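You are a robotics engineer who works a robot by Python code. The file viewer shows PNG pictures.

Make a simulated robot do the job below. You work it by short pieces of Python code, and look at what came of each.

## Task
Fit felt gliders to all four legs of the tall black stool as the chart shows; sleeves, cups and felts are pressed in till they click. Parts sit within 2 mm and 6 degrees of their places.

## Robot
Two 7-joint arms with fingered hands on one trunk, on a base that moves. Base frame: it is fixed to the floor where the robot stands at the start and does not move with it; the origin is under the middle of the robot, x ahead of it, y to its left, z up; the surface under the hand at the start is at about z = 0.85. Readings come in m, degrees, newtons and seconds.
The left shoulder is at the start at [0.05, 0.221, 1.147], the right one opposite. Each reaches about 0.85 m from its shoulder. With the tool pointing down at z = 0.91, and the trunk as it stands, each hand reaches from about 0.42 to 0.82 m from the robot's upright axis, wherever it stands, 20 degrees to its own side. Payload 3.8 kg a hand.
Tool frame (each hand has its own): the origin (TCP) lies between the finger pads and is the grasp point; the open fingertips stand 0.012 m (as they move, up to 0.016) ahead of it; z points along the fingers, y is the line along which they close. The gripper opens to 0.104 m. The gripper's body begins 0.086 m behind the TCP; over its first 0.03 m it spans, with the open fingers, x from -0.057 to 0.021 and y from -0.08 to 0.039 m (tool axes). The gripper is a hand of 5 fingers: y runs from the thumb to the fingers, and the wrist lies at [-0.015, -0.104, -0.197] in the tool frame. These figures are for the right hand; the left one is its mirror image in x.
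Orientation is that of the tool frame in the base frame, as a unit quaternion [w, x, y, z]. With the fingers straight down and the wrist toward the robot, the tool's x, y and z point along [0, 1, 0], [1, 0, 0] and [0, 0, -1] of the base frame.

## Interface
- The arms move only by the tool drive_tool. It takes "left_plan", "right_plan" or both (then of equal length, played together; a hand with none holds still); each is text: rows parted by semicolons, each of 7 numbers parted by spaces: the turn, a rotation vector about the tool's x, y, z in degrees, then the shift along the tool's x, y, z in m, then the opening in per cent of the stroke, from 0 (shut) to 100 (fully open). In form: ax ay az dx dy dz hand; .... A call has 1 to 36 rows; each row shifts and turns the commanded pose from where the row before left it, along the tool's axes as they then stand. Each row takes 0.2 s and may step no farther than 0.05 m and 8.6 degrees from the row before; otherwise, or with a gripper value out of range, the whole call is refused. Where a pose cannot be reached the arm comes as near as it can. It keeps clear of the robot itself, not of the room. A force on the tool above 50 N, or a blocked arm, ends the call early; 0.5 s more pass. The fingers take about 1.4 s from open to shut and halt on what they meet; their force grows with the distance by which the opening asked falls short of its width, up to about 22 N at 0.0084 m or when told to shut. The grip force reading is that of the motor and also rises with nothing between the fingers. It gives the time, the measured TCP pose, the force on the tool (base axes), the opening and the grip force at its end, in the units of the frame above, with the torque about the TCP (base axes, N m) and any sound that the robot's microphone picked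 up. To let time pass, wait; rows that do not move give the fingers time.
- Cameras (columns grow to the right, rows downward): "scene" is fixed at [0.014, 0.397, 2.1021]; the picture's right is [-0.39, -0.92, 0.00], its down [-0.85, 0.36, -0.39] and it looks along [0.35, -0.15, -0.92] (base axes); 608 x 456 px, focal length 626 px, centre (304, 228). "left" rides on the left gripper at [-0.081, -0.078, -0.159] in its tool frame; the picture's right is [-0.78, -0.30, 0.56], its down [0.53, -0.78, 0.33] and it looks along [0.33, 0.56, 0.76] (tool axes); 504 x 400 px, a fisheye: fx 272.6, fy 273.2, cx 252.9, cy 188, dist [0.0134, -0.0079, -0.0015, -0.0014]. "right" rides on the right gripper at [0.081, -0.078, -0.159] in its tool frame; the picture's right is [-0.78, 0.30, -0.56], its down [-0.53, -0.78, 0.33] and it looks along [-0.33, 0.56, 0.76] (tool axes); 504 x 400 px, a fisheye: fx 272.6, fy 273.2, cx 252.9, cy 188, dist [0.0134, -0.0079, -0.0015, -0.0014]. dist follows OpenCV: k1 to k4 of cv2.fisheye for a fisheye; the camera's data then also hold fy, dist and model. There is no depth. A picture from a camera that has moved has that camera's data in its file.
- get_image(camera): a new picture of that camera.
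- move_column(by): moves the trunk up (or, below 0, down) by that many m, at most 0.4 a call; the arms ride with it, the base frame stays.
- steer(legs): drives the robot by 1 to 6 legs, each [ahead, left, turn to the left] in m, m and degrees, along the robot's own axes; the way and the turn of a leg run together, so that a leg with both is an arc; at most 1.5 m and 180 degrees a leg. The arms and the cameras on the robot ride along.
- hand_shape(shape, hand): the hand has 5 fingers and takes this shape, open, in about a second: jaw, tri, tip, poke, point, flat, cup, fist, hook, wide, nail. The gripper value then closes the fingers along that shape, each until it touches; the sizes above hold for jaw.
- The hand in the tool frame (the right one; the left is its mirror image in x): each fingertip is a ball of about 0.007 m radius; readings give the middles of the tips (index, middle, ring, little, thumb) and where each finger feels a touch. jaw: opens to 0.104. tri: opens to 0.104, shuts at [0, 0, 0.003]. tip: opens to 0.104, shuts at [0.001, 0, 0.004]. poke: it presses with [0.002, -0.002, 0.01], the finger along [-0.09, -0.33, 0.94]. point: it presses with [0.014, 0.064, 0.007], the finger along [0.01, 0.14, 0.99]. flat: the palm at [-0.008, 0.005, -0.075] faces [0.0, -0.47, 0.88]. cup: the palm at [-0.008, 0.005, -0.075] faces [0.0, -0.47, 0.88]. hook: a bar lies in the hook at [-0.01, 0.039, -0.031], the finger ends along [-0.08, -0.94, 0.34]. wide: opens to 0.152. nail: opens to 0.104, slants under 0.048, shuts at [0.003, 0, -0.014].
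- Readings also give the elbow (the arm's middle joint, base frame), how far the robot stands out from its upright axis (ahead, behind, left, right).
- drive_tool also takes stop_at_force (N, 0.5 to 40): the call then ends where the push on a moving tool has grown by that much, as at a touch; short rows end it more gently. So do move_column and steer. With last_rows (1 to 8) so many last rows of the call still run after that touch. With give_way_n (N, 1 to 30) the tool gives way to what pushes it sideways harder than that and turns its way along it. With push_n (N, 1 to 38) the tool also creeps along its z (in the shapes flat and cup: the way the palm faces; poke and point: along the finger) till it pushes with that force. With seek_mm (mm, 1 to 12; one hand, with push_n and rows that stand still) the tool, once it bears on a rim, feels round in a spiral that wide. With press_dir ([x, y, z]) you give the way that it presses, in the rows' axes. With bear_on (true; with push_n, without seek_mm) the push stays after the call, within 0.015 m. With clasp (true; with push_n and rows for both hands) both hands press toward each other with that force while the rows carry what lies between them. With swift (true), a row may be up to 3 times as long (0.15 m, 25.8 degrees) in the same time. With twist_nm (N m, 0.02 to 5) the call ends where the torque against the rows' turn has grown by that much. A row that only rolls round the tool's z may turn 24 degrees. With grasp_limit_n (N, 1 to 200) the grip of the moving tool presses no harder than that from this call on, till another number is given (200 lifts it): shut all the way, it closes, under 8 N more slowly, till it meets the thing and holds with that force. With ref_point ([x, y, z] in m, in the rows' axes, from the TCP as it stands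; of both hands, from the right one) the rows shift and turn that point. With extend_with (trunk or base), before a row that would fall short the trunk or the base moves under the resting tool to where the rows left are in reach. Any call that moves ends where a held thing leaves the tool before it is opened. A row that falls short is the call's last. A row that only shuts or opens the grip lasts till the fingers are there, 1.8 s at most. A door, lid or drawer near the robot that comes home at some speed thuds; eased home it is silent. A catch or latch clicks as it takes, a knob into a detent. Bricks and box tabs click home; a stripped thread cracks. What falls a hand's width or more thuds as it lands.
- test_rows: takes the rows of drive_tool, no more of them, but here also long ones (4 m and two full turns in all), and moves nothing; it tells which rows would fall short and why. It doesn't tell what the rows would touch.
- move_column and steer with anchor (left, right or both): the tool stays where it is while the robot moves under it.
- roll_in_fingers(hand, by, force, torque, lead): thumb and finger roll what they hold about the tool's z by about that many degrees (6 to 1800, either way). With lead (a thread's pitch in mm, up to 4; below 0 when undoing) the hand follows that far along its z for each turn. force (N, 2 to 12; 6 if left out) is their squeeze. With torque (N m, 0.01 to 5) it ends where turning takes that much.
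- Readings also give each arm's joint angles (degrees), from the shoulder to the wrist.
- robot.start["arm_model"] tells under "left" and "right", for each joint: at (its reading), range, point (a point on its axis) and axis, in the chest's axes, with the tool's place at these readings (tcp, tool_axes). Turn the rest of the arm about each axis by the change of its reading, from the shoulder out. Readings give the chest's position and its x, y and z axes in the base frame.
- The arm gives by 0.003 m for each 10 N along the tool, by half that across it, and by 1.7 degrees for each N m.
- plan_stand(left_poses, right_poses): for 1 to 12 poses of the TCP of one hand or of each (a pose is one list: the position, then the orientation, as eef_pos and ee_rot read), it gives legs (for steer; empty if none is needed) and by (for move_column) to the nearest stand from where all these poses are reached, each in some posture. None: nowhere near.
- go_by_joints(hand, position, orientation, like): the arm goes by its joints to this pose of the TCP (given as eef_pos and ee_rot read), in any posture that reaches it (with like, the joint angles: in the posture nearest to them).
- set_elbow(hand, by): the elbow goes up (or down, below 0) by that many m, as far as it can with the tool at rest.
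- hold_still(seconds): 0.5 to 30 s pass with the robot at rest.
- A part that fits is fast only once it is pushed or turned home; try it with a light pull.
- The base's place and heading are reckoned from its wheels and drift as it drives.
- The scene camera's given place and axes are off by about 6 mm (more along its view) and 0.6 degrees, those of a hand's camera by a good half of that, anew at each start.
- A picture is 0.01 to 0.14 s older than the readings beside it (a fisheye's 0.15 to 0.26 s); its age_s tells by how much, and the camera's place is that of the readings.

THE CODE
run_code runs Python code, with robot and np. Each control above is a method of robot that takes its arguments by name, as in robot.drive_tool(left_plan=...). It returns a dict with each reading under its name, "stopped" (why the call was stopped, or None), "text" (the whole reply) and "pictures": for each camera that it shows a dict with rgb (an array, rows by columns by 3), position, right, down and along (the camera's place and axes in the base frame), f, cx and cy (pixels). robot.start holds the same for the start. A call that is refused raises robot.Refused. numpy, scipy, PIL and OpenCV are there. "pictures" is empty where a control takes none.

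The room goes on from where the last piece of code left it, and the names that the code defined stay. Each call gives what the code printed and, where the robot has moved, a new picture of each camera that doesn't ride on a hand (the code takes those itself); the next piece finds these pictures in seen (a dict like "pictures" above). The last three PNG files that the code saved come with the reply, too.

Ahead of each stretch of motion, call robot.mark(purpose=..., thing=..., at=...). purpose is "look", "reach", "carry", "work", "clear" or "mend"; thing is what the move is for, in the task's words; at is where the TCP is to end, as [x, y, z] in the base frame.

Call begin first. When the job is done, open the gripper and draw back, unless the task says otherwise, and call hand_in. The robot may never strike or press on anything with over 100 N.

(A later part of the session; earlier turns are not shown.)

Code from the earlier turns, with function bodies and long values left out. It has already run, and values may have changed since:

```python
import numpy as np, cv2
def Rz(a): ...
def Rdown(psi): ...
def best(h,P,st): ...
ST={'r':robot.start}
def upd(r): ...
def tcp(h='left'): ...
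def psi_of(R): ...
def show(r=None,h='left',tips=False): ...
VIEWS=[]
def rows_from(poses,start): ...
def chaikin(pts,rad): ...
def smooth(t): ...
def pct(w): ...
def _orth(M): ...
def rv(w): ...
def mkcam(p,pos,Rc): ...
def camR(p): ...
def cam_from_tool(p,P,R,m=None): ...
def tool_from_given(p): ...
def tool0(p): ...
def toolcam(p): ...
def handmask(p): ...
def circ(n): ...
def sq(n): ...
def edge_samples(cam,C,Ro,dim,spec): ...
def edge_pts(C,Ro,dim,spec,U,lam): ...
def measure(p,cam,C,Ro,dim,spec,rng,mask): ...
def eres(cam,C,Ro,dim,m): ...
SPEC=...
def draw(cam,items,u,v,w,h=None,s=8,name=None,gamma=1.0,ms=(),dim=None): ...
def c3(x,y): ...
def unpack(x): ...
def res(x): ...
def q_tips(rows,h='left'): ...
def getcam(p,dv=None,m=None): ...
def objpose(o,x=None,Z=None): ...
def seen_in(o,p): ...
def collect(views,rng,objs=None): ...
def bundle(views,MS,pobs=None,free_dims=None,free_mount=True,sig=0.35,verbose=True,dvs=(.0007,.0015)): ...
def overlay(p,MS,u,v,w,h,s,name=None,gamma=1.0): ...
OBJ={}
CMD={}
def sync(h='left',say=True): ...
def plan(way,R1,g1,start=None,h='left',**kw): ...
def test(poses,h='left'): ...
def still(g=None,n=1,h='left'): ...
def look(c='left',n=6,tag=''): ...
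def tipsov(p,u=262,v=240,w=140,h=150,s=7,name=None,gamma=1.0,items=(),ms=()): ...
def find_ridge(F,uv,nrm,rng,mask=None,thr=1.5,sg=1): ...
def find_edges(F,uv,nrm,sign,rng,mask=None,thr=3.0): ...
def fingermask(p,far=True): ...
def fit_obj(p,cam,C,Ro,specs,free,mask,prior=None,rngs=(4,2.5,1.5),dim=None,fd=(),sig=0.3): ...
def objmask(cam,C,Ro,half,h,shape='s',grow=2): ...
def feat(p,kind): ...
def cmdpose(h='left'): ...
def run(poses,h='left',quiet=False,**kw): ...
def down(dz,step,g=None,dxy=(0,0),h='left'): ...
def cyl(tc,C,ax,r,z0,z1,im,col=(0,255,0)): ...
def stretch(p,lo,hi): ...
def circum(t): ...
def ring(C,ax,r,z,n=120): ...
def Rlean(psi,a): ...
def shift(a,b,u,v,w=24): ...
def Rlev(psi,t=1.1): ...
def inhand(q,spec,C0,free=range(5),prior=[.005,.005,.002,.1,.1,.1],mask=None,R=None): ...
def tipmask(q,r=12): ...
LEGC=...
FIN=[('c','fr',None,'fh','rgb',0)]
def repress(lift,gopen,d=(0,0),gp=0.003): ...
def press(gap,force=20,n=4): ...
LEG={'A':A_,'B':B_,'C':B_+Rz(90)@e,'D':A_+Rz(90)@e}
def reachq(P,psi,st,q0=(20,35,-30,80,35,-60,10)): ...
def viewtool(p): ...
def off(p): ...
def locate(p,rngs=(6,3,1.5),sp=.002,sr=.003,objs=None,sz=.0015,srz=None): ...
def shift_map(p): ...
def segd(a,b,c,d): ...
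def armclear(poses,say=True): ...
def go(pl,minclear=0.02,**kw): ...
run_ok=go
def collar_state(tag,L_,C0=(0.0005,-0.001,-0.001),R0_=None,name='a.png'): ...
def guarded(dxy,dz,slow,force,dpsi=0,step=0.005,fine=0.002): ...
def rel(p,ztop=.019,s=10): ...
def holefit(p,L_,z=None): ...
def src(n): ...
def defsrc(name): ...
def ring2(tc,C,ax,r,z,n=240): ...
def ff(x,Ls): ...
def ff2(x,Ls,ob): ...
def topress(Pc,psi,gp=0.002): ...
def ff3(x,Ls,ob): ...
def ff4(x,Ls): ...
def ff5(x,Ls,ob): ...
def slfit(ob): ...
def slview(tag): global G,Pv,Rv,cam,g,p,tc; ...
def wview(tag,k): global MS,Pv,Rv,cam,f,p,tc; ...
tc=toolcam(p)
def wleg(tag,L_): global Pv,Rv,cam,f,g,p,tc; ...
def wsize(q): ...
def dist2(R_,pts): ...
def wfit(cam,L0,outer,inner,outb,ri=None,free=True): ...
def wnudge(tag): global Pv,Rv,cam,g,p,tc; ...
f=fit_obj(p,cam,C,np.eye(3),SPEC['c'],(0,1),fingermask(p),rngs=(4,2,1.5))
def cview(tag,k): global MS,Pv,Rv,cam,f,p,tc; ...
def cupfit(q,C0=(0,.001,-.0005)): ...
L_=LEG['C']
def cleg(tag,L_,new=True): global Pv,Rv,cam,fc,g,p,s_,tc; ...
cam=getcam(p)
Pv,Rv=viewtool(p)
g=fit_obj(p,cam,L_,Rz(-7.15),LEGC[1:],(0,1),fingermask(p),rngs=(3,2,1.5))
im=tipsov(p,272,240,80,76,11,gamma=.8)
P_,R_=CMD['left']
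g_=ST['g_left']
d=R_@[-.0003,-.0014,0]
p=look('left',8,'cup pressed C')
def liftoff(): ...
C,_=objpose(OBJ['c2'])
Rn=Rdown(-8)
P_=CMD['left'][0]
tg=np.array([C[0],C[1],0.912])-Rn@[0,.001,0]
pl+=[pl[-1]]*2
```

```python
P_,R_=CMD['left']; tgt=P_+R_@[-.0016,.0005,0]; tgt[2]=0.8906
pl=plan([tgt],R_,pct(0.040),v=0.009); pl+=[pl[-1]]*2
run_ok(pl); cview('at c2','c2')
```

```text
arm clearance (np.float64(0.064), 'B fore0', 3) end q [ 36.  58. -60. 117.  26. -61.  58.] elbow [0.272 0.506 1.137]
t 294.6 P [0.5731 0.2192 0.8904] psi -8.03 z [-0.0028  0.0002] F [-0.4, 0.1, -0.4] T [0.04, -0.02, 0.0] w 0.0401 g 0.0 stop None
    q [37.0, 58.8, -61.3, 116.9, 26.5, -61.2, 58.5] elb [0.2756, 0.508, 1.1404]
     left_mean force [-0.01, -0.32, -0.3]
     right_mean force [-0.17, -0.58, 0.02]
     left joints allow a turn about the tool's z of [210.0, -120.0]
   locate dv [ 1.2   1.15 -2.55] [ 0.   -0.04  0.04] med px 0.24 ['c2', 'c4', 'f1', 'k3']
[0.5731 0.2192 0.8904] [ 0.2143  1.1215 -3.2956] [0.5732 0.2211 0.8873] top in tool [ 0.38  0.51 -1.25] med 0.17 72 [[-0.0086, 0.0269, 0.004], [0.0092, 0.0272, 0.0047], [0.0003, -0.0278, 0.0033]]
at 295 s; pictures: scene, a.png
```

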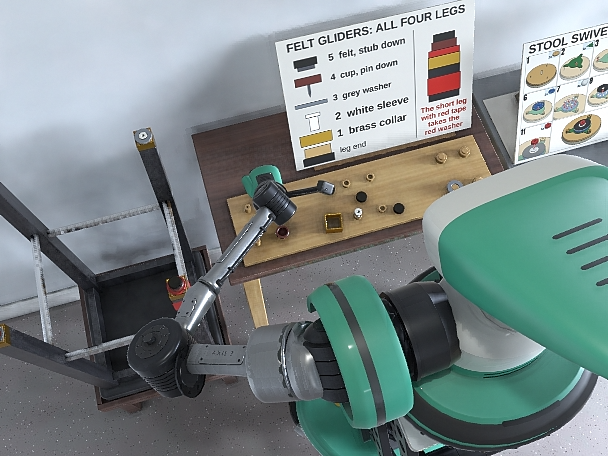

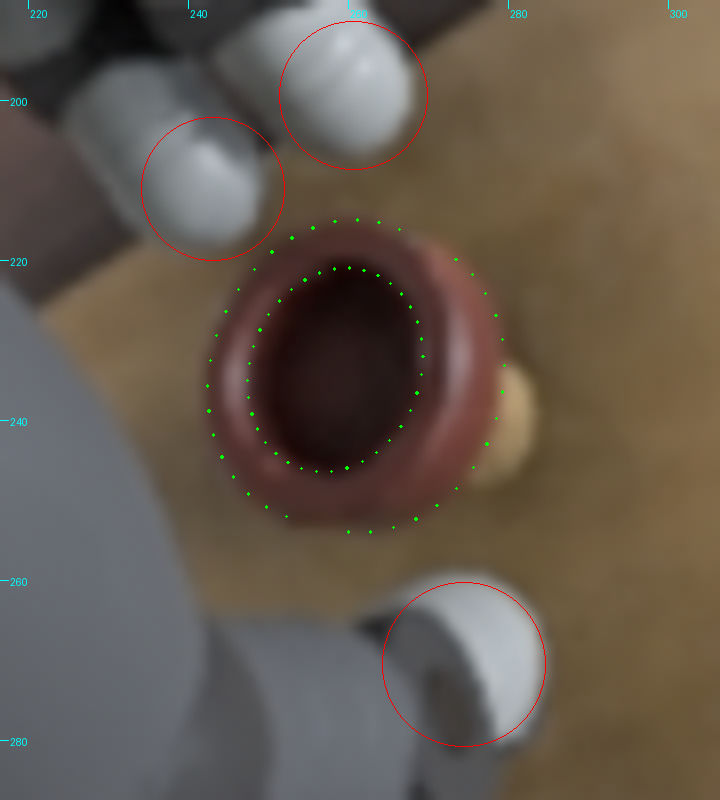

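```python
def held(n=3,fmin=4):
    r=ST['r']; t=r.get('left_touch') or []; return sum(x is not None for x in t)>=n and r['left_finger_force']>fmin
run(still(0),grasp_limit_n=10); print(ST['r']['left_fingertips'])
OBJ['c2']['to']=len(VIEWS)-1
p=look('left',6,'grip c2'); fc=cupfit(p)
L_=LEG['A']
if held():
    robot.mark(purpose='carry',thing='cup',at=[L_[0],L_[1],1.015])
    P_,R_=CMD['left']; Rn=Rdown(-2)
    pl=[(P_+[0,0,z],R_,0) for z in (.004,.011,.020,.031)]
    tg=np.array([L_[0],L_[1],1.038])-Rn@[.001,0,0]+[.0008,.0002,0]
    pl+=plan([[P_[0],P_[1],1.02],[0.66,0.33,1.085],[tg[0],tg[1],1.085],tg],Rn,0,start=pl[-1][:2],rad=[0.06,0.06,0.03],turn=(0.1,0.8)); pl+=[pl[-1]]*2
    print(len(pl)); run_ok(pl)
    cleg('cup over A',L_)
```

```text
t 296.3 P [0.5735 0.2193 0.8906] psi -8.03 z [-0.0028  0.0002] F [0.4, 0.1, -0.1] T [-0.03, -0.01, 0.0] w 0.0233 g 6.9 stop None
    q [37.0, 58.8, -61.3, 116.8, 26.6, -61.2, 58.4] elb [0.2738, 0.5066, 1.1398]
     left_mean force [0.19, -0.03, 0.23]
     left_touch [[-0.0056, 0.0123, 0.0045], [0.0076, 0.0133, 0.0046], None, None, [0.0023, -0.0128, 0.0022]]
     right_mean force [-0.05, -0.36, -0.24]
     left joints allow a turn about the tool's z of [210.0, -120.0]
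[[-0.008, 0.0169, 0.0034], [0.0092, 0.0183, 0.0043], [0.0248, -0.0069, -0.0613], [0.0366, -0.0081, -0.0667], [-0.0005, -0.0182, 0.0036]]
   cup [ 1.39  0.46 -1.12] [ 2.2 -1.5] 0.22 61 G [2.  0.7 3.8]
18
   arm clearance (np.float64(0.067), 'B fore0', 0) end q [ 60.  55. -48.  73.  60. -63.  13.] elbow [0.331 0.493 1.194]
t 300.2 P [0.7574 0.4245 1.0384] psi -2.11 z [0.0043 0.0013] F [0.1, -0.3, -0.5] T [-0.01, 0.01, 0.02] w 0.0224 g 7.0 stop None
    q [59.5, 54.4, -46.0, 72.9, 59.8, -63.2, 12.3] elb [0.3331, 0.4901, 1.1938]
     left_mean force [0.04, -0.14, -0.39]
     left_touch [[-0.007, 0.0108, 0.0037], [0.0069, 0.0127, 0.0043], None, None, [0.0019, -0.0143, 0.0025]]
     right_mean force [0.44, 0.39, 0.18]
     left joints allow a turn about the tool's z of [50.0, -100.0]
[-0.6737  1.5232 -0.4881] [0.7568 0.4242 1.0375]
   cup [ 1.83 -0.01 -0.89] [ 3.4 -1.9] 0.26 59 G [1.1 0.1 3.3]
   leg [0.7558 0.4238 1.    ] med 0.09 22 sleeve [0.756  0.4233 1.    ] 36 | cup [0.7569 0.426  1.0384] G [0.7569 0.4253 1.0342] tilt [3.2 1.7] pin tip [0.7554 0.4253 1.0135]
at 300 s; pictures: scene, a.png
```

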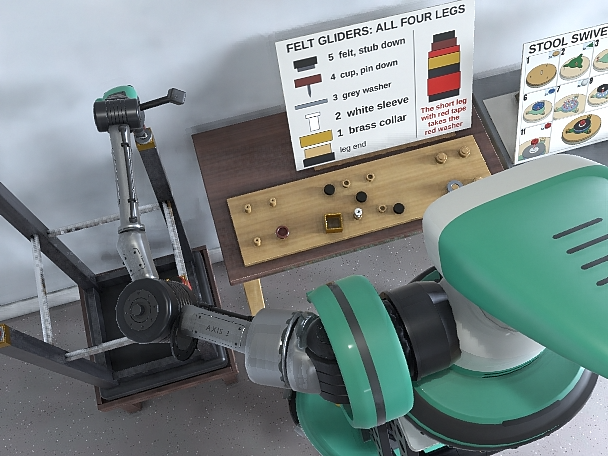

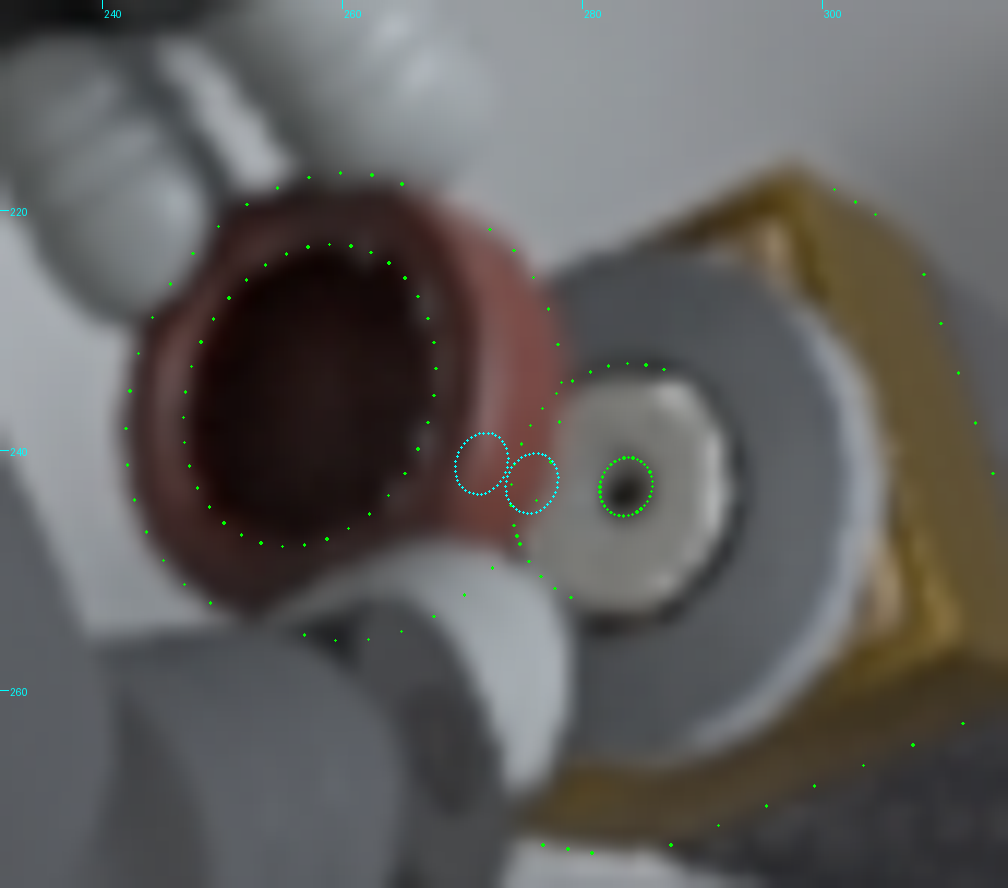

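```python
robot.mark(purpose='work',thing='cup',at=[0.757,0.4226,1.015])
guarded((-.0002,-.0018),0.027,0.006,4.5,step=0.003)
cleg('cup in A',L_)
```

```text
t 303.4 P [0.7569 0.4222 1.0149] psi -2.11 z [0.0057 0.0027] F [-0.7, 0.3, 2.6] T [0.04, -0.02, 0.01] w 0.0202 g 10.2 stop stopped in row 12 (left hand): the force on the tool changed by as much as was asked; the commanded pose now lies on the row's line, as far along as the tool got
    q [57.1, 54.0, -46.2, 72.6, 58.9, -60.6, 12.9] elb [0.3273, 0.487, 1.1887]
     left_touch [[-0.0077, 0.0105, 0.0043], [0.0073, 0.0135, 0.0062], None, None, [0.0013, -0.013, 0.0039]]
     left joints allow a turn about the tool's z of [50.0, -100.0]
     stopped in row 12 (left hand) the force on the tool changed by as much as was asked; the commanded pose now lies on the row's line, as far along as the tool got
   sync d [0.2  0.09 2.87] [0.   0.   0.02]
   cmd [0.7575 0.421  1.0139]
[-0.7493  0.2772  0.4201] [0.7567 0.4213 1.0143]
   cup [ 1.69 -0.35 -0.78] [ 1.4 -0.9] 0.25 59 G [ 3.3 -0.3  3.5]
   leg [0.7566 0.4239 1.    ] med 0.10 17 sleeve [0.7566 0.4239 1.    ] 0 | cup [0.7564 0.423  1.0151] G [0.7565 0.4246 1.0108] tilt [1.1 0.7] pin tip [0.7559 0.4226 0.9901]
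at 303 s; pictures: scene, a.png
```

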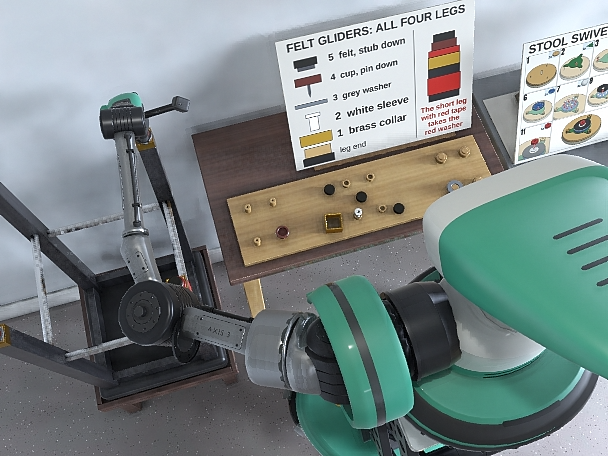

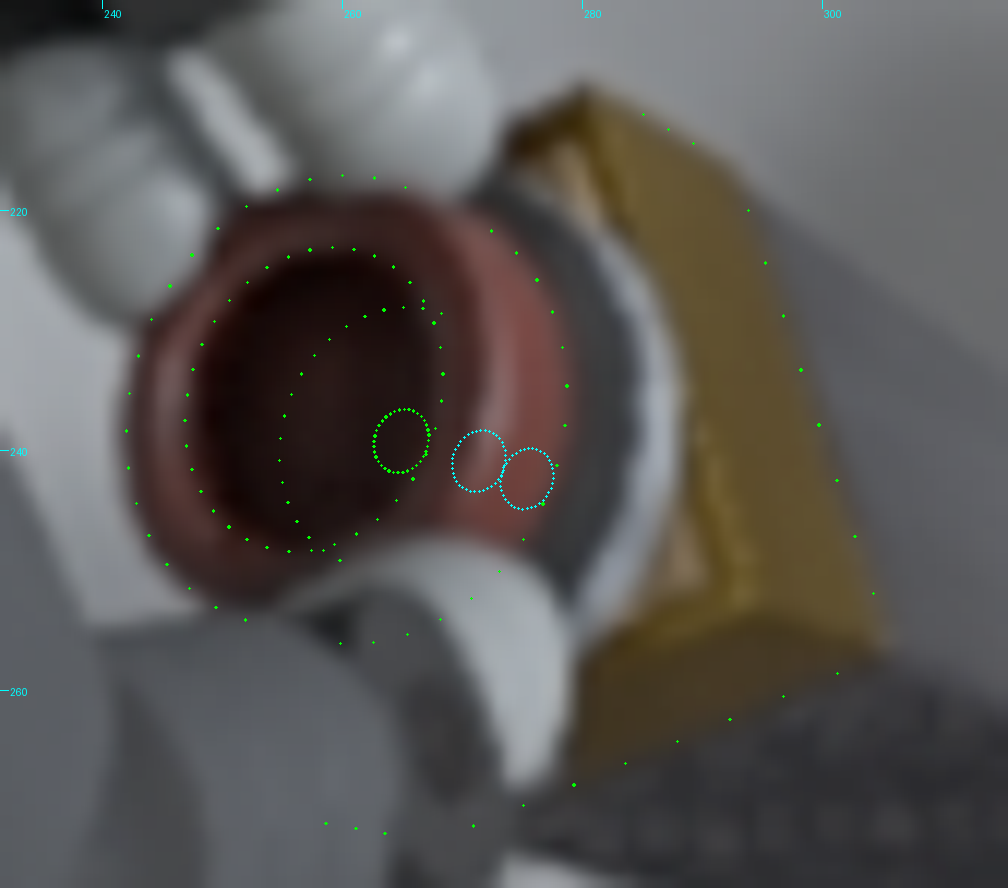

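```python
repress(0.0168,0.034,d=(-.0003,.0022),gp=0.0035); print(ST['r']['left_fingertips'])
p=look('left',8,'cup press hover A'); cam=getcam(p); Pv,Rv=viewtool(p); print(off(p)*1000,Pv)
g=fit_obj(p,cam,L_,Rz(-7.15),LEGC[1:],(0,1),fingermask(p),rngs=(3,2,1.5)); e=Rv.T@(g['C']-Pv); print('leg',g['C'],g['med'],g['n'],'in tool',e*1000)
if np.hypot(*e[:2])<.003:
    P_,R_=CMD['left']; g_=ST['g_left']; d=R_@[e[0]*.8,e[1]*.8,0]
    r=run([(P_+d+[0,0,-.0025],R_,g_)]+[(P_+d+[0,0,-.004],R_,g_)]*4,push_n=20)
    p=look('left',8,'cup pressed A'); print(off(p)*1000,viewtool(p)[0])
tipsov(p,272,240,80,76,9,'a.png',gamma=.8)
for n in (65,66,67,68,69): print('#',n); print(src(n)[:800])
```

```text
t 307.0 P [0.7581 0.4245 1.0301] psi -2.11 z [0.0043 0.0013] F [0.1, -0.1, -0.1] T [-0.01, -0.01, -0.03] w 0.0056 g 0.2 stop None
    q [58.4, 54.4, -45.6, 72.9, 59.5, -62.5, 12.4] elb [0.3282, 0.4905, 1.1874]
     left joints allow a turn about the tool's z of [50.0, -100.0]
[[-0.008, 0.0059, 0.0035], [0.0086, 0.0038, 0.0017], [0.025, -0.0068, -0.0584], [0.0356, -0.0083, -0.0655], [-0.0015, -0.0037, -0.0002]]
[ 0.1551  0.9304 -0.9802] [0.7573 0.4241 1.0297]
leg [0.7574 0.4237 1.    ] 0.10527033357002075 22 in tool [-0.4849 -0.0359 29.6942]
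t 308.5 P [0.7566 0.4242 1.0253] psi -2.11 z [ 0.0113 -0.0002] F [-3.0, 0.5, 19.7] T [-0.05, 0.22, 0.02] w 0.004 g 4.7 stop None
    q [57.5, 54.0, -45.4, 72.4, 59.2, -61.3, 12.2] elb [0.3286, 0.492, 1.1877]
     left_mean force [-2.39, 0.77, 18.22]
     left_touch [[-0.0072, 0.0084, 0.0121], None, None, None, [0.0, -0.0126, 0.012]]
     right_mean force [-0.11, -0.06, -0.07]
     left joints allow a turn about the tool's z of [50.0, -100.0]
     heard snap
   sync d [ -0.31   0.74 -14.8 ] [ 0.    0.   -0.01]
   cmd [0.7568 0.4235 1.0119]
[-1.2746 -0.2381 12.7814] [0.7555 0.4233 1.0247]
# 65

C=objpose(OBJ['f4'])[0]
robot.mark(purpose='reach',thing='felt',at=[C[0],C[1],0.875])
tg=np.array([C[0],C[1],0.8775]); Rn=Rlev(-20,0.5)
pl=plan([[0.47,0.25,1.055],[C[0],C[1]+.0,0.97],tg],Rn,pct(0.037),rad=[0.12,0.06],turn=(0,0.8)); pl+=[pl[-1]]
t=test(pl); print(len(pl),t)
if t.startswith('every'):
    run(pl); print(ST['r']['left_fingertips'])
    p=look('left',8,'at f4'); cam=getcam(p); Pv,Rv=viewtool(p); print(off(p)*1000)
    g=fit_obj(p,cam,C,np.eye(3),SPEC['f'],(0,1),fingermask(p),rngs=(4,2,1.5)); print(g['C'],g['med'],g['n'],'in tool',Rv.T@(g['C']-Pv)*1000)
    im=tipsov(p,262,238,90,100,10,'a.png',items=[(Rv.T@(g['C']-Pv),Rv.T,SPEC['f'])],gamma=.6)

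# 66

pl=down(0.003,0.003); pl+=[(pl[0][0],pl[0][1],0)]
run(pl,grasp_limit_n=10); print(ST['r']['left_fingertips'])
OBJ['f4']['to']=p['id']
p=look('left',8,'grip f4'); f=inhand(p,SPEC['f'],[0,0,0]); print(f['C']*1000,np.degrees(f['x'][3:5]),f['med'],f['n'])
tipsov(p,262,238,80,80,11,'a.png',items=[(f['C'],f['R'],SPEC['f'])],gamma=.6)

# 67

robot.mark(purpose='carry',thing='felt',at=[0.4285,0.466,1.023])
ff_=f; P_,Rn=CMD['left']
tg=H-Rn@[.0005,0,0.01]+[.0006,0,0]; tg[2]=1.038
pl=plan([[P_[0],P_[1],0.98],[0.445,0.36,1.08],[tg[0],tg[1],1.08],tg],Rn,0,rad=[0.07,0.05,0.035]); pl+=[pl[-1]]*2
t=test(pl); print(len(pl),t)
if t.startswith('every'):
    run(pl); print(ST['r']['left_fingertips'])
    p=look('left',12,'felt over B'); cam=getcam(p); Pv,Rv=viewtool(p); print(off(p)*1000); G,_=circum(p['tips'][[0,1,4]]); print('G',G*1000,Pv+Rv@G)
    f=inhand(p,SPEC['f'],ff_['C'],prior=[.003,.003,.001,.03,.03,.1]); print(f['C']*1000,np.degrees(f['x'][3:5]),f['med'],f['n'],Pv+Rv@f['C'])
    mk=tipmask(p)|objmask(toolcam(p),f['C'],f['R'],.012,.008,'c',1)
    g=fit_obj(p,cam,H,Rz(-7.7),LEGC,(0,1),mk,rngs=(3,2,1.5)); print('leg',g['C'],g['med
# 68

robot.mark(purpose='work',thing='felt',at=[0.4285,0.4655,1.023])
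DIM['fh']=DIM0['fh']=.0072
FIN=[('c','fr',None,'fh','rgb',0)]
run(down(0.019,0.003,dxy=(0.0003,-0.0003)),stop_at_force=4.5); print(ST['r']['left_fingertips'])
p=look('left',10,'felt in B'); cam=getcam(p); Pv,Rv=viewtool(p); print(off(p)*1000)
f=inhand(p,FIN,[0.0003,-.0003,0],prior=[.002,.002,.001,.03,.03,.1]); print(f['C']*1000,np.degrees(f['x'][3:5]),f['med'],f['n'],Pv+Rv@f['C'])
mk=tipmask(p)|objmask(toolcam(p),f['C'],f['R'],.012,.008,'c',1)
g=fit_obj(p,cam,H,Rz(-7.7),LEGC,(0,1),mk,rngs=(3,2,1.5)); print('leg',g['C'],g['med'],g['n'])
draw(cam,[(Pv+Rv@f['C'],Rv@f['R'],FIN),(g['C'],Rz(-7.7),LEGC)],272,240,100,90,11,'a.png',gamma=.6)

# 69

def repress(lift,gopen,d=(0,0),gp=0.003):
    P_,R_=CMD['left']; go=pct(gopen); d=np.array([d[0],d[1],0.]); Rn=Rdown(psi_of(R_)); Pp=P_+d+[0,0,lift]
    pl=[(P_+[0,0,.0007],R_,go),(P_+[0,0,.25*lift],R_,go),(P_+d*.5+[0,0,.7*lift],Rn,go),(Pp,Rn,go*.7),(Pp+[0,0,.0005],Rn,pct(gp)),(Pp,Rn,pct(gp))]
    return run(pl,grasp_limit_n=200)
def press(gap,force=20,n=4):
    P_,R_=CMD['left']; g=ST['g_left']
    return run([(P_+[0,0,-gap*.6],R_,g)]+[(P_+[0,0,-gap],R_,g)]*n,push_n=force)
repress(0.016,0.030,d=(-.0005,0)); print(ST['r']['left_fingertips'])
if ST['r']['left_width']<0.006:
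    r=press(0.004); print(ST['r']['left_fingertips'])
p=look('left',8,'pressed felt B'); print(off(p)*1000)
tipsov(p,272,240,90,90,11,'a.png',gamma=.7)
at 308 s; pictures: scene, a.png
```

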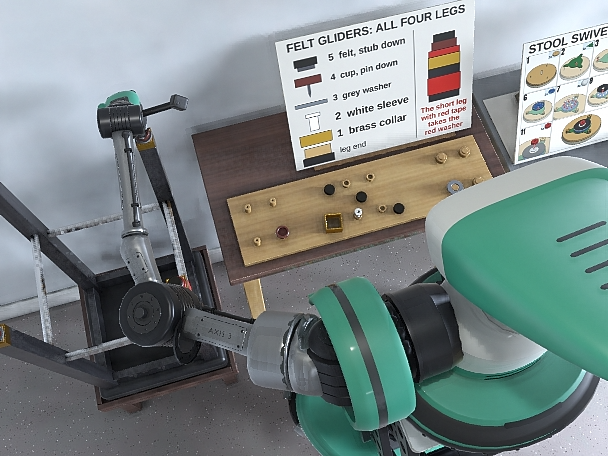

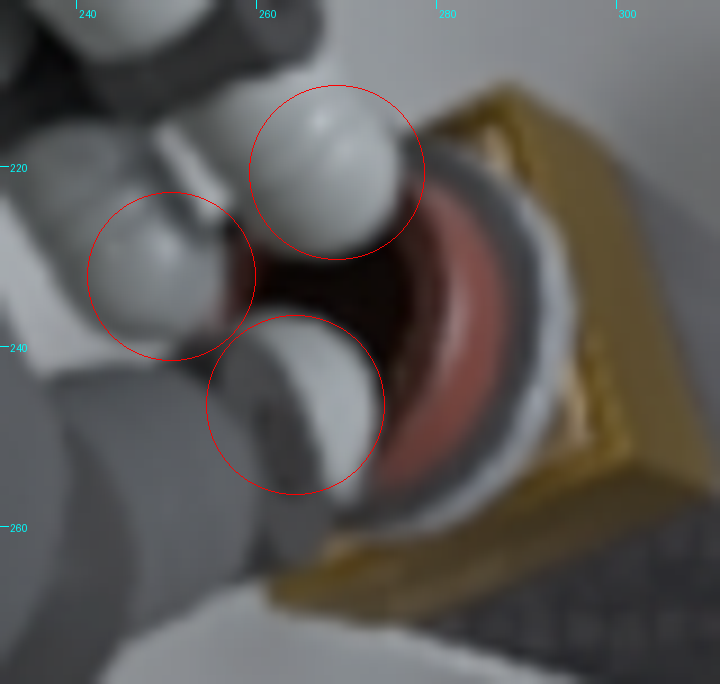

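```python
C,_=objpose(OBJ['f1']); Rn=Rlev(-12,0.5); P_=CMD['left'][0]
robot.mark(purpose='reach',thing='felt',at=[C[0],C[1],0.875])
tg=np.array([C[0],C[1],0.897])-Rn@[0,.001,0]+[0,-.001,0]
pl=liftoff()
pl+=plan([[P_[0]-.012,P_[1]-.012,1.07],[0.60,0.24,1.06],[C[0],C[1]+.01,0.99],tg],Rn,pct(0.037),start=pl[-1][:2],rad=[0.02,0.1,0.05],turn=(0.1,0.85),grip=(0.0,0.5)); pl+=[pl[-1]]*2
print(len(pl)); run_ok(pl)
cview('over f1','f1')
for t in ('at f4','grip f4','felt over B','felt in B'):
    q=[v for v in VIEWS if v['tag']==t][-1]; print(t,q['P'],viewtool(q)[0],(circum(q['tips'][[0,1,4]])[0]*1000).round(1))
```

```text
19
   arm clearance (np.float64(0.056), 'B elbow', 16) end q [ 41.  40. -68. 114.  19. -74.  62.] elbow [0.316 0.432 1.095]
t 309.2 P [0.757  0.4245 1.0264] psi -2.27 z [ 0.007  -0.0016] F [-0.4, 0.2, 2.1] T [-0.01, 0.02, -0.01] w 0.0036 g 0.1 stop stopped in row 2 (left hand): the held thing left the tool; the commanded pose is now the measured one
    q [57.6, 54.2, -45.3, 72.8, 59.2, -61.7, 12.4] elb [0.328, 0.4891, 1.1862]
     left_touch [[-0.006, 0.01, 0.0119], [0.0113, 0.0072, 0.0123], None, None, [-0.0029, -0.0113, 0.0124]]
     left joints allow a turn about the tool's z of [50.0, -100.0]
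     stopped in row 2 (left hand) the held thing left the tool; the commanded pose is now the measured one
   sync d [205.96 329.03 126.13] [0.04 0.31 9.84]
   cmd [0.7572 0.4241 1.0231]
nothing seen
Traceback (most recent call last):
  File "code169", line 7, in <module>
    cview('over f1','f1')
    ~~~~~^^^^^^^^^^^^^^^^
  File "code156", line 11, in cview
    print(p['P'],off(p)*1000,Pv,'top in tool',(Rv.T@(f['C']-Pv)*1000).round(2),'med %.2f'%f['med'],f['n'],p['tips'][[0,1,4]].tolist())
                                                     ~^^^^^
TypeError: 'NoneType' object is not subscriptable
at 309 s; pictures: scene
```

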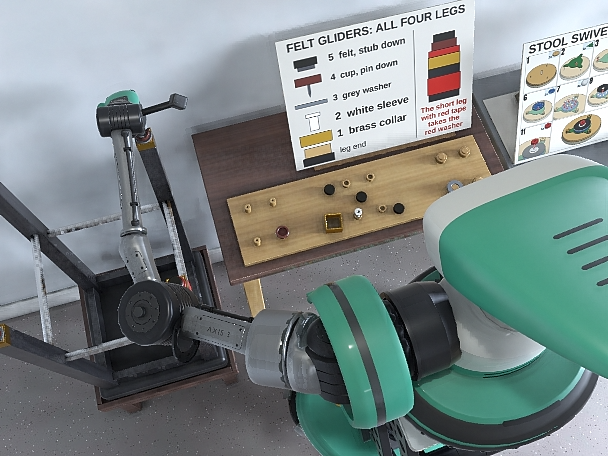

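```python
ST['g_left']=pct(.0035); P_,R_=CMD['left']; g=ST['g_left']
def liftoff():
    P_,R_=CMD['left']; g=ST['g_left']; return [(P_+[0,0,.008],R_,g+1),(P_+[0,0,.02],R_,g+4),(P_+[0,0,.036],R_,g+6)]
pl=[(P_+[0,0,.008],R_,g+1),(P_+[0,0,.022],R_,g+5)]
pl+=plan([[P_[0]-.012,P_[1]-.012,1.07],[0.60,0.24,1.06],[C[0],C[1]+.01,0.99],tg],Rn,pct(0.037),start=pl[-1][:2],g0=pl[-1][2],rad=[0.02,0.1,0.05],turn=(0.1,0.85),grip=(0.0,0.5)); pl+=[pl[-1]]*2
print(len(pl)); run_ok(pl)
cview('over f1','f1')
for t in ('at f4','grip f4','felt over B','felt in B'):
    q=[v for v in VIEWS if v['tag']==t][-1]; print(t,q['P'],viewtool(q)[0],(circum(q['tips'][[0,1,4]])[0]*1000).round(1))
```

```text
18
   arm clearance (np.float64(0.054), 'B elbow', 15) end q [ 41.  40. -68. 115.  18. -74.  62.] elbow [0.317 0.433 1.095]
t 313.0 P [0.5504 0.0941 0.8964] psi -11.93 z [0.0059 0.0022] F [0.1, -0.2, -0.9] T [0.0, -0.02, 0.0] w 0.036 g 0.0 stop None
    q [41.1, 39.6, -67.5, 115.1, 18.2, -74.5, 62.0] elb [0.3192, 0.4306, 1.0952]
     left_mean force [-0.2, 0.21, -0.36]
     right_mean force [0.17, 0.29, 0.04]
     left joints allow a turn about the tool's z of [220.0, -60.0]
   locate dv [ 1.25  0.84 -1.82] [-0.11 -0.02  0.02] med px 0.19 ['c4', 'f1', 'f2', 'f3', 'k3', 'sl3']
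[0.5504 0.0941 0.8964] [-0.0083 -0.2516 -2.6906] [0.5512 0.0948 0.8943] top in tool [ 1.25  0.67 20.57] med 0.18 30 [[-0.009, 0.0254, 0.0036], [0.0087, 0.025, 0.0033], [-0.0002, -0.0257, 0.003]]
at f4 [ 0.5332 -0.0998  0.8779] [ 0.5328 -0.0997  0.8768] [0.  0.3 3.6]
grip f4 [ 0.5326 -0.0986  0.8751] [ 0.5316 -0.0984  0.8741] [0.4 0.3 3.2]
felt over B [0.4275 0.4666 1.0356] [0.4271 0.4667 1.0351] [-0.6 -0.1  3.4]
felt in B [0.4292 0.4651 1.024 ] [0.4288 0.4654 1.0237] [ 1.3 -0.7  3.2]
at 313 s; pictures: scene, a.png
```

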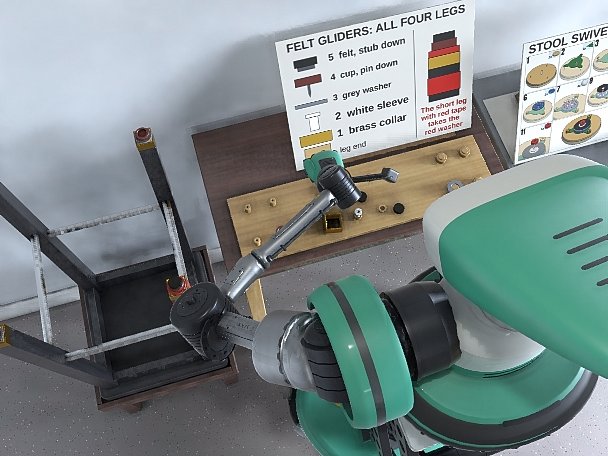

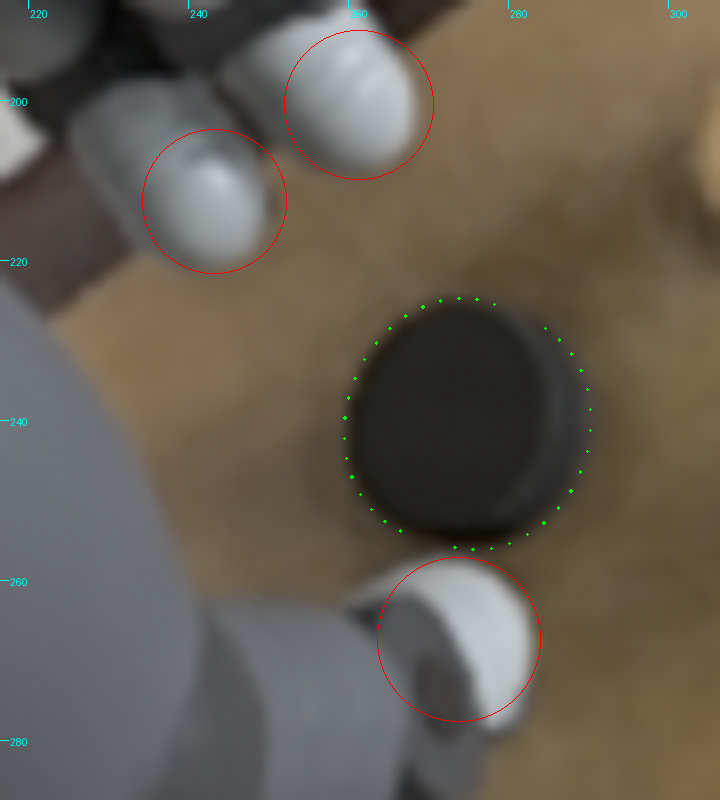

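```python
P_,R_=CMD['left']; tgt=P_+R_@[.0009,0,0]; tgt[2]=0.8772
pl=plan([tgt],R_,pct(0.037),v=0.007); pl+=[pl[-1]]*2
run_ok(pl,stop_at_force=4); cview('at f1','f1')
```

```text
arm clearance (np.float64(0.053), 'B elbow', 0) end q [ 40.  39. -68. 113.  16. -71.  63.] elbow [0.314 0.432 1.089]
t 314.5 P [0.5531 0.0959 0.8765] psi -11.93 z [0.0059 0.0022] F [0.2, -0.4, 0.0] T [0.0, -0.05, -0.02] w 0.036 g 0.1 stop None
    q [39.5, 39.3, -68.3, 112.8, 16.3, -71.9, 62.4] elb [0.3158, 0.4313, 1.0874]
     left_mean force [0.23, 0.43, -0.17]
     right_mean force [-0.22, 0.29, -0.34]
     left joints allow a turn about the tool's z of [220.0, -60.0]
   locate dv [ 0.12  0.55 -2.1 ] [-0.12 -0.01  0.07] med px 0.20 ['c4', 'f1', 'f2', 'f3', 'k3', 'sl3']
[0.5531 0.0959 0.8765] [ 0.1711  0.6963 -2.9771] [0.5516 0.0966 0.8742] top in tool [-0.38  0.9   0.49] med 0.26 35 [[-0.009, 0.0254, 0.0036], [0.0087, 0.025, 0.0033], [-0.0002, -0.0257, 0.003]]
at 315 s; pictures: scene, a.png
```

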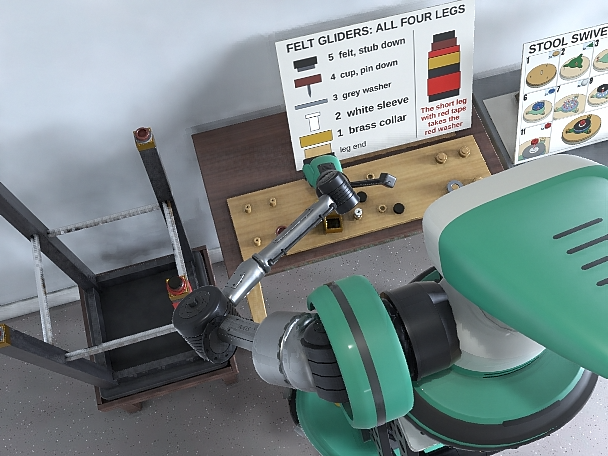

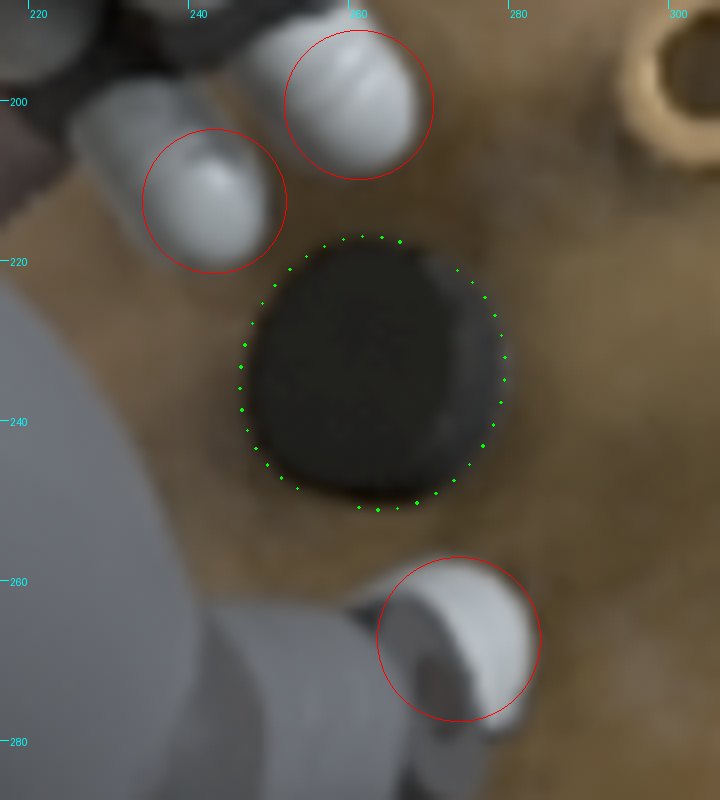

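```python
def fleg(tag,L_,zc=.0126):
    global p,cam,tc,Pv,Rv,f,g,c_
    p=look('left',14,tag); cam=getcam(p); tc=toolcam(p); Pv,Rv=viewtool(p); print(off(p)*1000,Pv)
    G,_=circum(p['tips'][[0,1,4]]); f=inhand(p,FIN,[G[0],G[1],.0003],prior=[.002,.002,.001,.03,.03,.1]); Cw=Pv+Rv@f['C']
    mk=fingermask(p)|objmask(tc,f['C'],f['R'],.012,.008,'c',1); yaw=ST.get('yaw',-7.15)
    g=fit_obj(p,cam,L_,Rz(yaw),LEGC[1:],(0,1),mk,rngs=(3,2,1.5))
    c_=fit_obj(p,cam,g['C']+[0,0,zc],np.eye(3),SPEC['c'],(0,1),mk,rngs=(2,1.5),prior=[.002]*6) or dict(C=g['C']+[0,0,zc],n=0)
    print('   felt',(f['C']*1000).round(2),np.degrees(f['x'][3:5]).round(1),'med %.2f'%f['med'],f['n'],Cw,'G',(G*1000).round(1),Pv+Rv@G,'| leg',g['C'],g['n'],'cup',c_['C'],c_['n'])
    draw(cam,[(Cw,Rv@f['R'],FIN),(g['C'],Rz(yaw),LEGC[1:]),(c_['C'],np.eye(3),SPEC['c'])],274,240,84,74,12,'a.png',gamma=.7)
run(still(0),grasp_limit_n=10); print(ST['r']['left_fingertips'])
OBJ['f1']['to']=len(VIEWS)-1
L_=LEG['A']
if held():
    robot.mark(purpose='carry',thing='felt',at=[L_[0],L_[1],1.023])
    P_,R_=CMD['left']; Rn=Rlev(-4,0.5); G,_=circum(np.array(ST['r']['left_fingertips'])[[0,1,4]])
    tg=np.array([L_[0],L_[1],1.034])-Rn@[G[0],G[1],0]+[.0005,-.0008,0]
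    pl=plan([[P_[0],P_[1],0.99],[0.61,0.25,1.075],[tg[0],tg[1],1.08],tg],Rn,0,rad=[0.06,0.1,0.03],turn=(0.1,0.8)); pl+=[pl[-1]]*2
    print(len(pl)); run_ok(pl)
    fleg('felt over A',L_)
```

```text
t 315.8 P [0.5531 0.096  0.8767] psi -11.93 z [0.0059 0.0022] F [-0.1, 1.0, 0.3] T [0.01, 0.01, 0.0] w 0.0167 g 6.8 stop None
    q [39.5, 39.3, -68.3, 112.8, 16.3, -71.9, 62.4] elb [0.3158, 0.4313, 1.0874]
     left_mean force [0.01, 0.23, 0.21]
     left_touch [[-0.0053, 0.0123, 0.0043], [0.0062, 0.0111, 0.005], None, None, [-0.0004, -0.0102, 0.0031]]
     right_mean force [-0.08, -0.04, -0.01]
     left joints allow a turn about the tool's z of [220.0, -60.0]
[[-0.0094, 0.0162, 0.0038], [0.0087, 0.0151, 0.0035], [0.0253, -0.0064, -0.0577], [0.0363, -0.0081, -0.064], [-0.0001, -0.0157, 0.0029]]
17
   arm clearance (np.float64(0.053), 'B elbow', 0) end q [ 58.  54. -44.  73.  60. -63.  10.] elbow [0.328 0.492 1.187]
t 319.4 P [0.7561 0.423  1.0326] psi -4.05 z [ 0.007  -0.0017] F [0.0, 0.0, 0.2] T [0.02, 0.04, 0.01] w 0.0175 g 10.0 stop None
    q [57.0, 54.1, -42.8, 73.0, 60.1, -63.0, 9.3] elb [0.3287, 0.4885, 1.1846]
     left_mean force [0.06, -0.24, -0.27]
     left_touch [[-0.0068, 0.0117, 0.003], [0.0067, 0.0103, 0.0027], None, None, [-0.0012, -0.0105, 0.0036]]
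     right_mean force [-0.25, 0.26, -0.09]
     left joints allow a turn about the tool's z of [50.0, -100.0]
[-0.833  -0.6003 -1.7215] [0.7552 0.4234 1.0323]
   felt [-0.94 -0.04  0.4 ] [0.1 0.3] med 0.10 16 [0.7551 0.4225 1.0319] G [-1.3  1.2  3.4] [0.7563 0.422  1.0289] | leg [0.7561 0.4225 1.    ] 22 cup [0.7559 0.4221 1.0126] 27
at 319 s; pictures: scene, a.png
```

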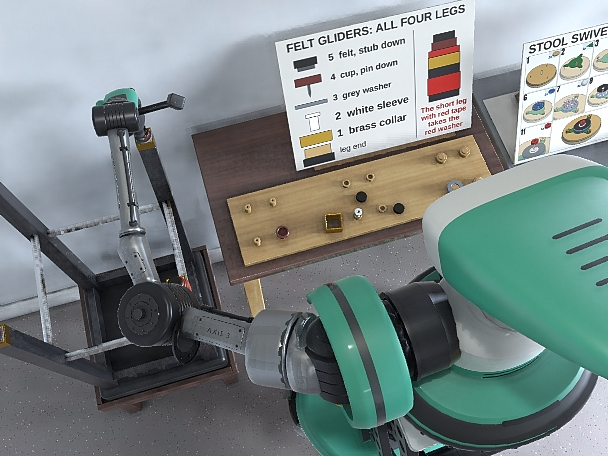

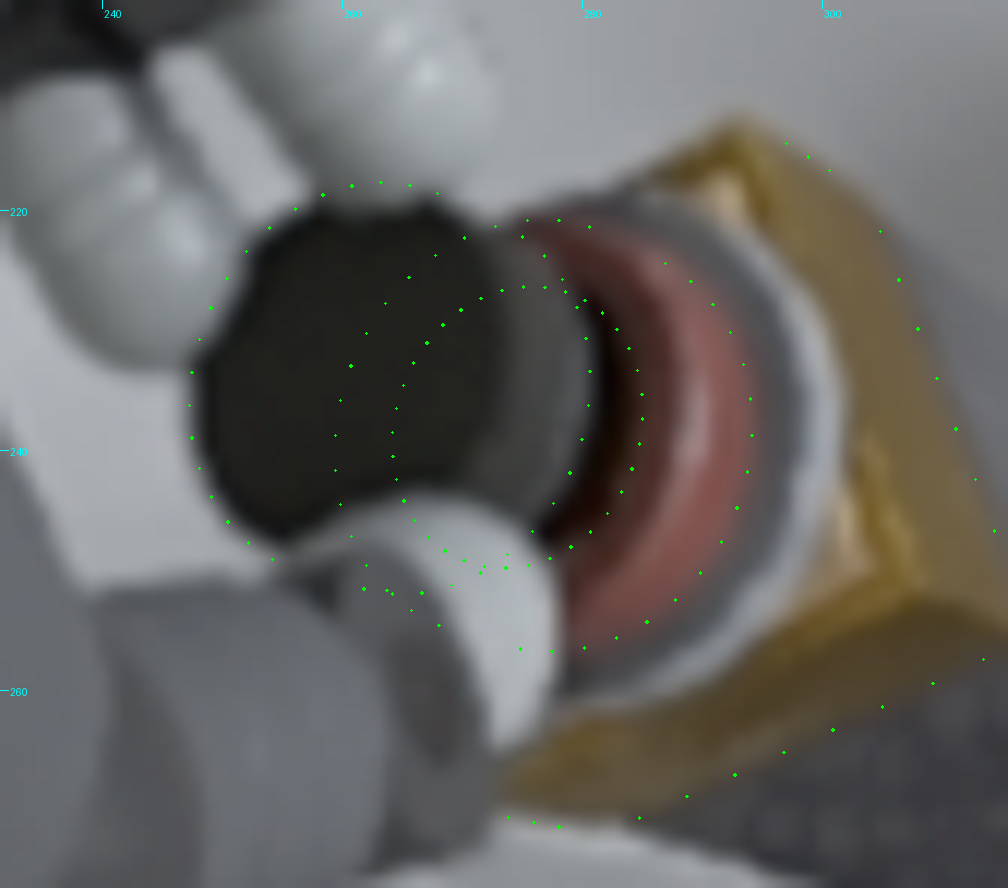

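```python
robot.mark(purpose='work',thing='felt',at=[0.7565,0.423,1.023])
guarded((.0004,0),0.015,0.009,4.5,step=0.003)
fleg('felt in A',L_)
```

```text
t 321.4 P [0.7561 0.4231 1.0232] psi -4.05 z [ 0.0084 -0.0031] F [0.1, -0.2, 1.5] T [-0.01, -0.05, -0.01] w 0.0172 g 9.7 stop stopped in row 7 (left hand): the force on the tool changed by as much as was asked; the commanded pose now lies on the row's line, as far along as the tool got
    q [56.2, 53.8, -42.9, 72.7, 59.8, -61.9, 9.3] elb [0.3264, 0.4913, 1.1805]
     left_touch [[-0.0064, 0.0109, 0.0035], [0.0068, 0.0111, 0.0051], None, None, [0.0006, -0.0111, 0.0032]]
     left joints allow a turn about the tool's z of [50.0, -100.0]
     heard snap
     stopped in row 7 (left hand) the force on the tool changed by as much as was asked; the commanded pose now lies on the row's line, as far along as the tool got
   sync d [ 0.24 -0.11  5.28] [ 0.    0.02 -0.01]
   cmd [0.7566 0.4239 1.0243]
[-0.7208 -0.7064 -1.8142] [0.7559 0.4232 1.0225]
   felt [-0.98 -1.07  0.29] [-0.   0.2] med 0.33 14 [0.7548 0.4223 1.0222] G [-0.1  0.6  3.5] [0.7566 0.423  1.0189] | leg [0.7565 0.4235 1.    ] 20 cup [0.7561 0.4231 1.0126] 13
at 321 s; pictures: scene, a.png
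```

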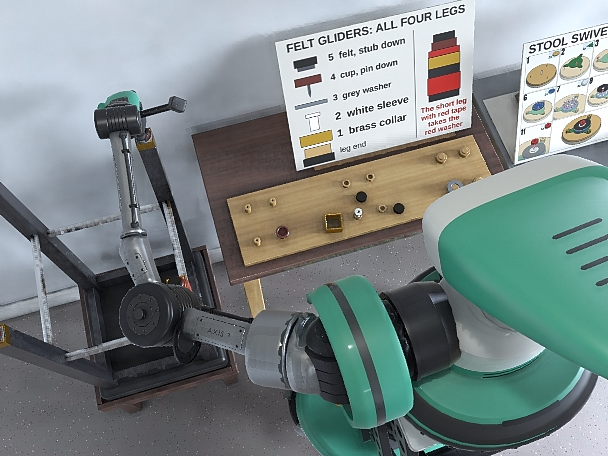

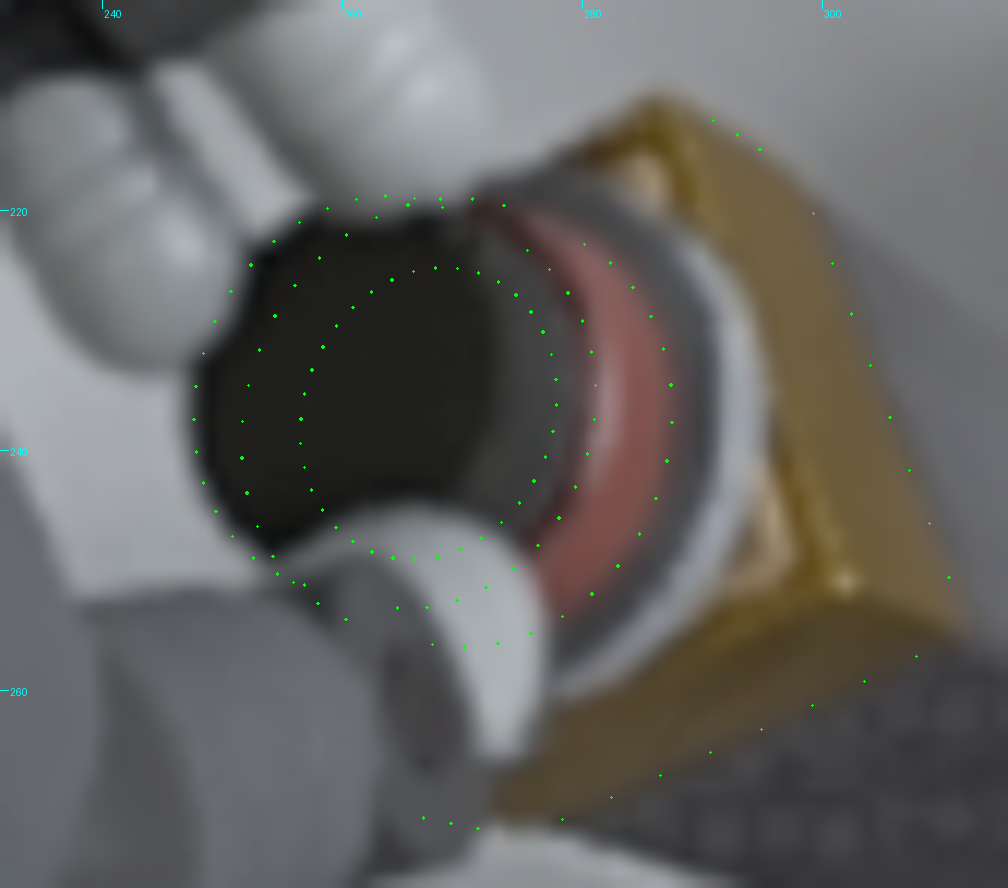

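```python
P_,R_=CMD['left']
r=run([(P_+[0,0,z],R_,0) for z in (.001,.002,.003,.004,.005)],stop_at_force=3)
fleg('felt pull A',L_)
```

```text
t 322.6 P [0.7563 0.4233 1.0234] psi -4.13 z [ 0.0084 -0.0031] F [-1.2, -1.5, 0.0] T [-0.01, -0.02, -0.01] w 0.0169 g 10.0 stop stopped in row 4 (left hand): the force on the tool changed by as much as was asked; the commanded pose now lies on the row's line, as far along as the tool got
    q [56.2, 53.7, -42.8, 72.5, 59.9, -62.0, 9.1] elb [0.329, 0.4889, 1.1794]
     left_touch [[-0.0058, 0.0115, 0.004], [0.007, 0.0099, 0.0052], None, None, [0.0006, -0.0106, 0.0027]]
     left joints allow a turn about the tool's z of [50.0, -100.0]
     stopped in row 4 (left hand) the force on the tool changed by as much as was asked; the commanded pose now lies on the row's line, as far along as the tool got
   sync d [ 0.   0.  -4.2] [-0.02  0.   -0.  ]
   cmd [0.7566 0.4239 1.0251]
[-0.5557 -0.5029 -2.4049] [0.7561 0.4234 1.0227]
   felt [-1.7  -0.34  0.29] [-0.1 -0. ] med 0.22 14 [0.7556 0.4217 1.0224] G [-0.1 -0.1  3.5] [0.756  0.4233 1.0191] | leg [0.7566 0.4236 1.    ] 20 cup [0.7565 0.4231 1.0126] 12
at 323 s; pictures: scene, a.png
```

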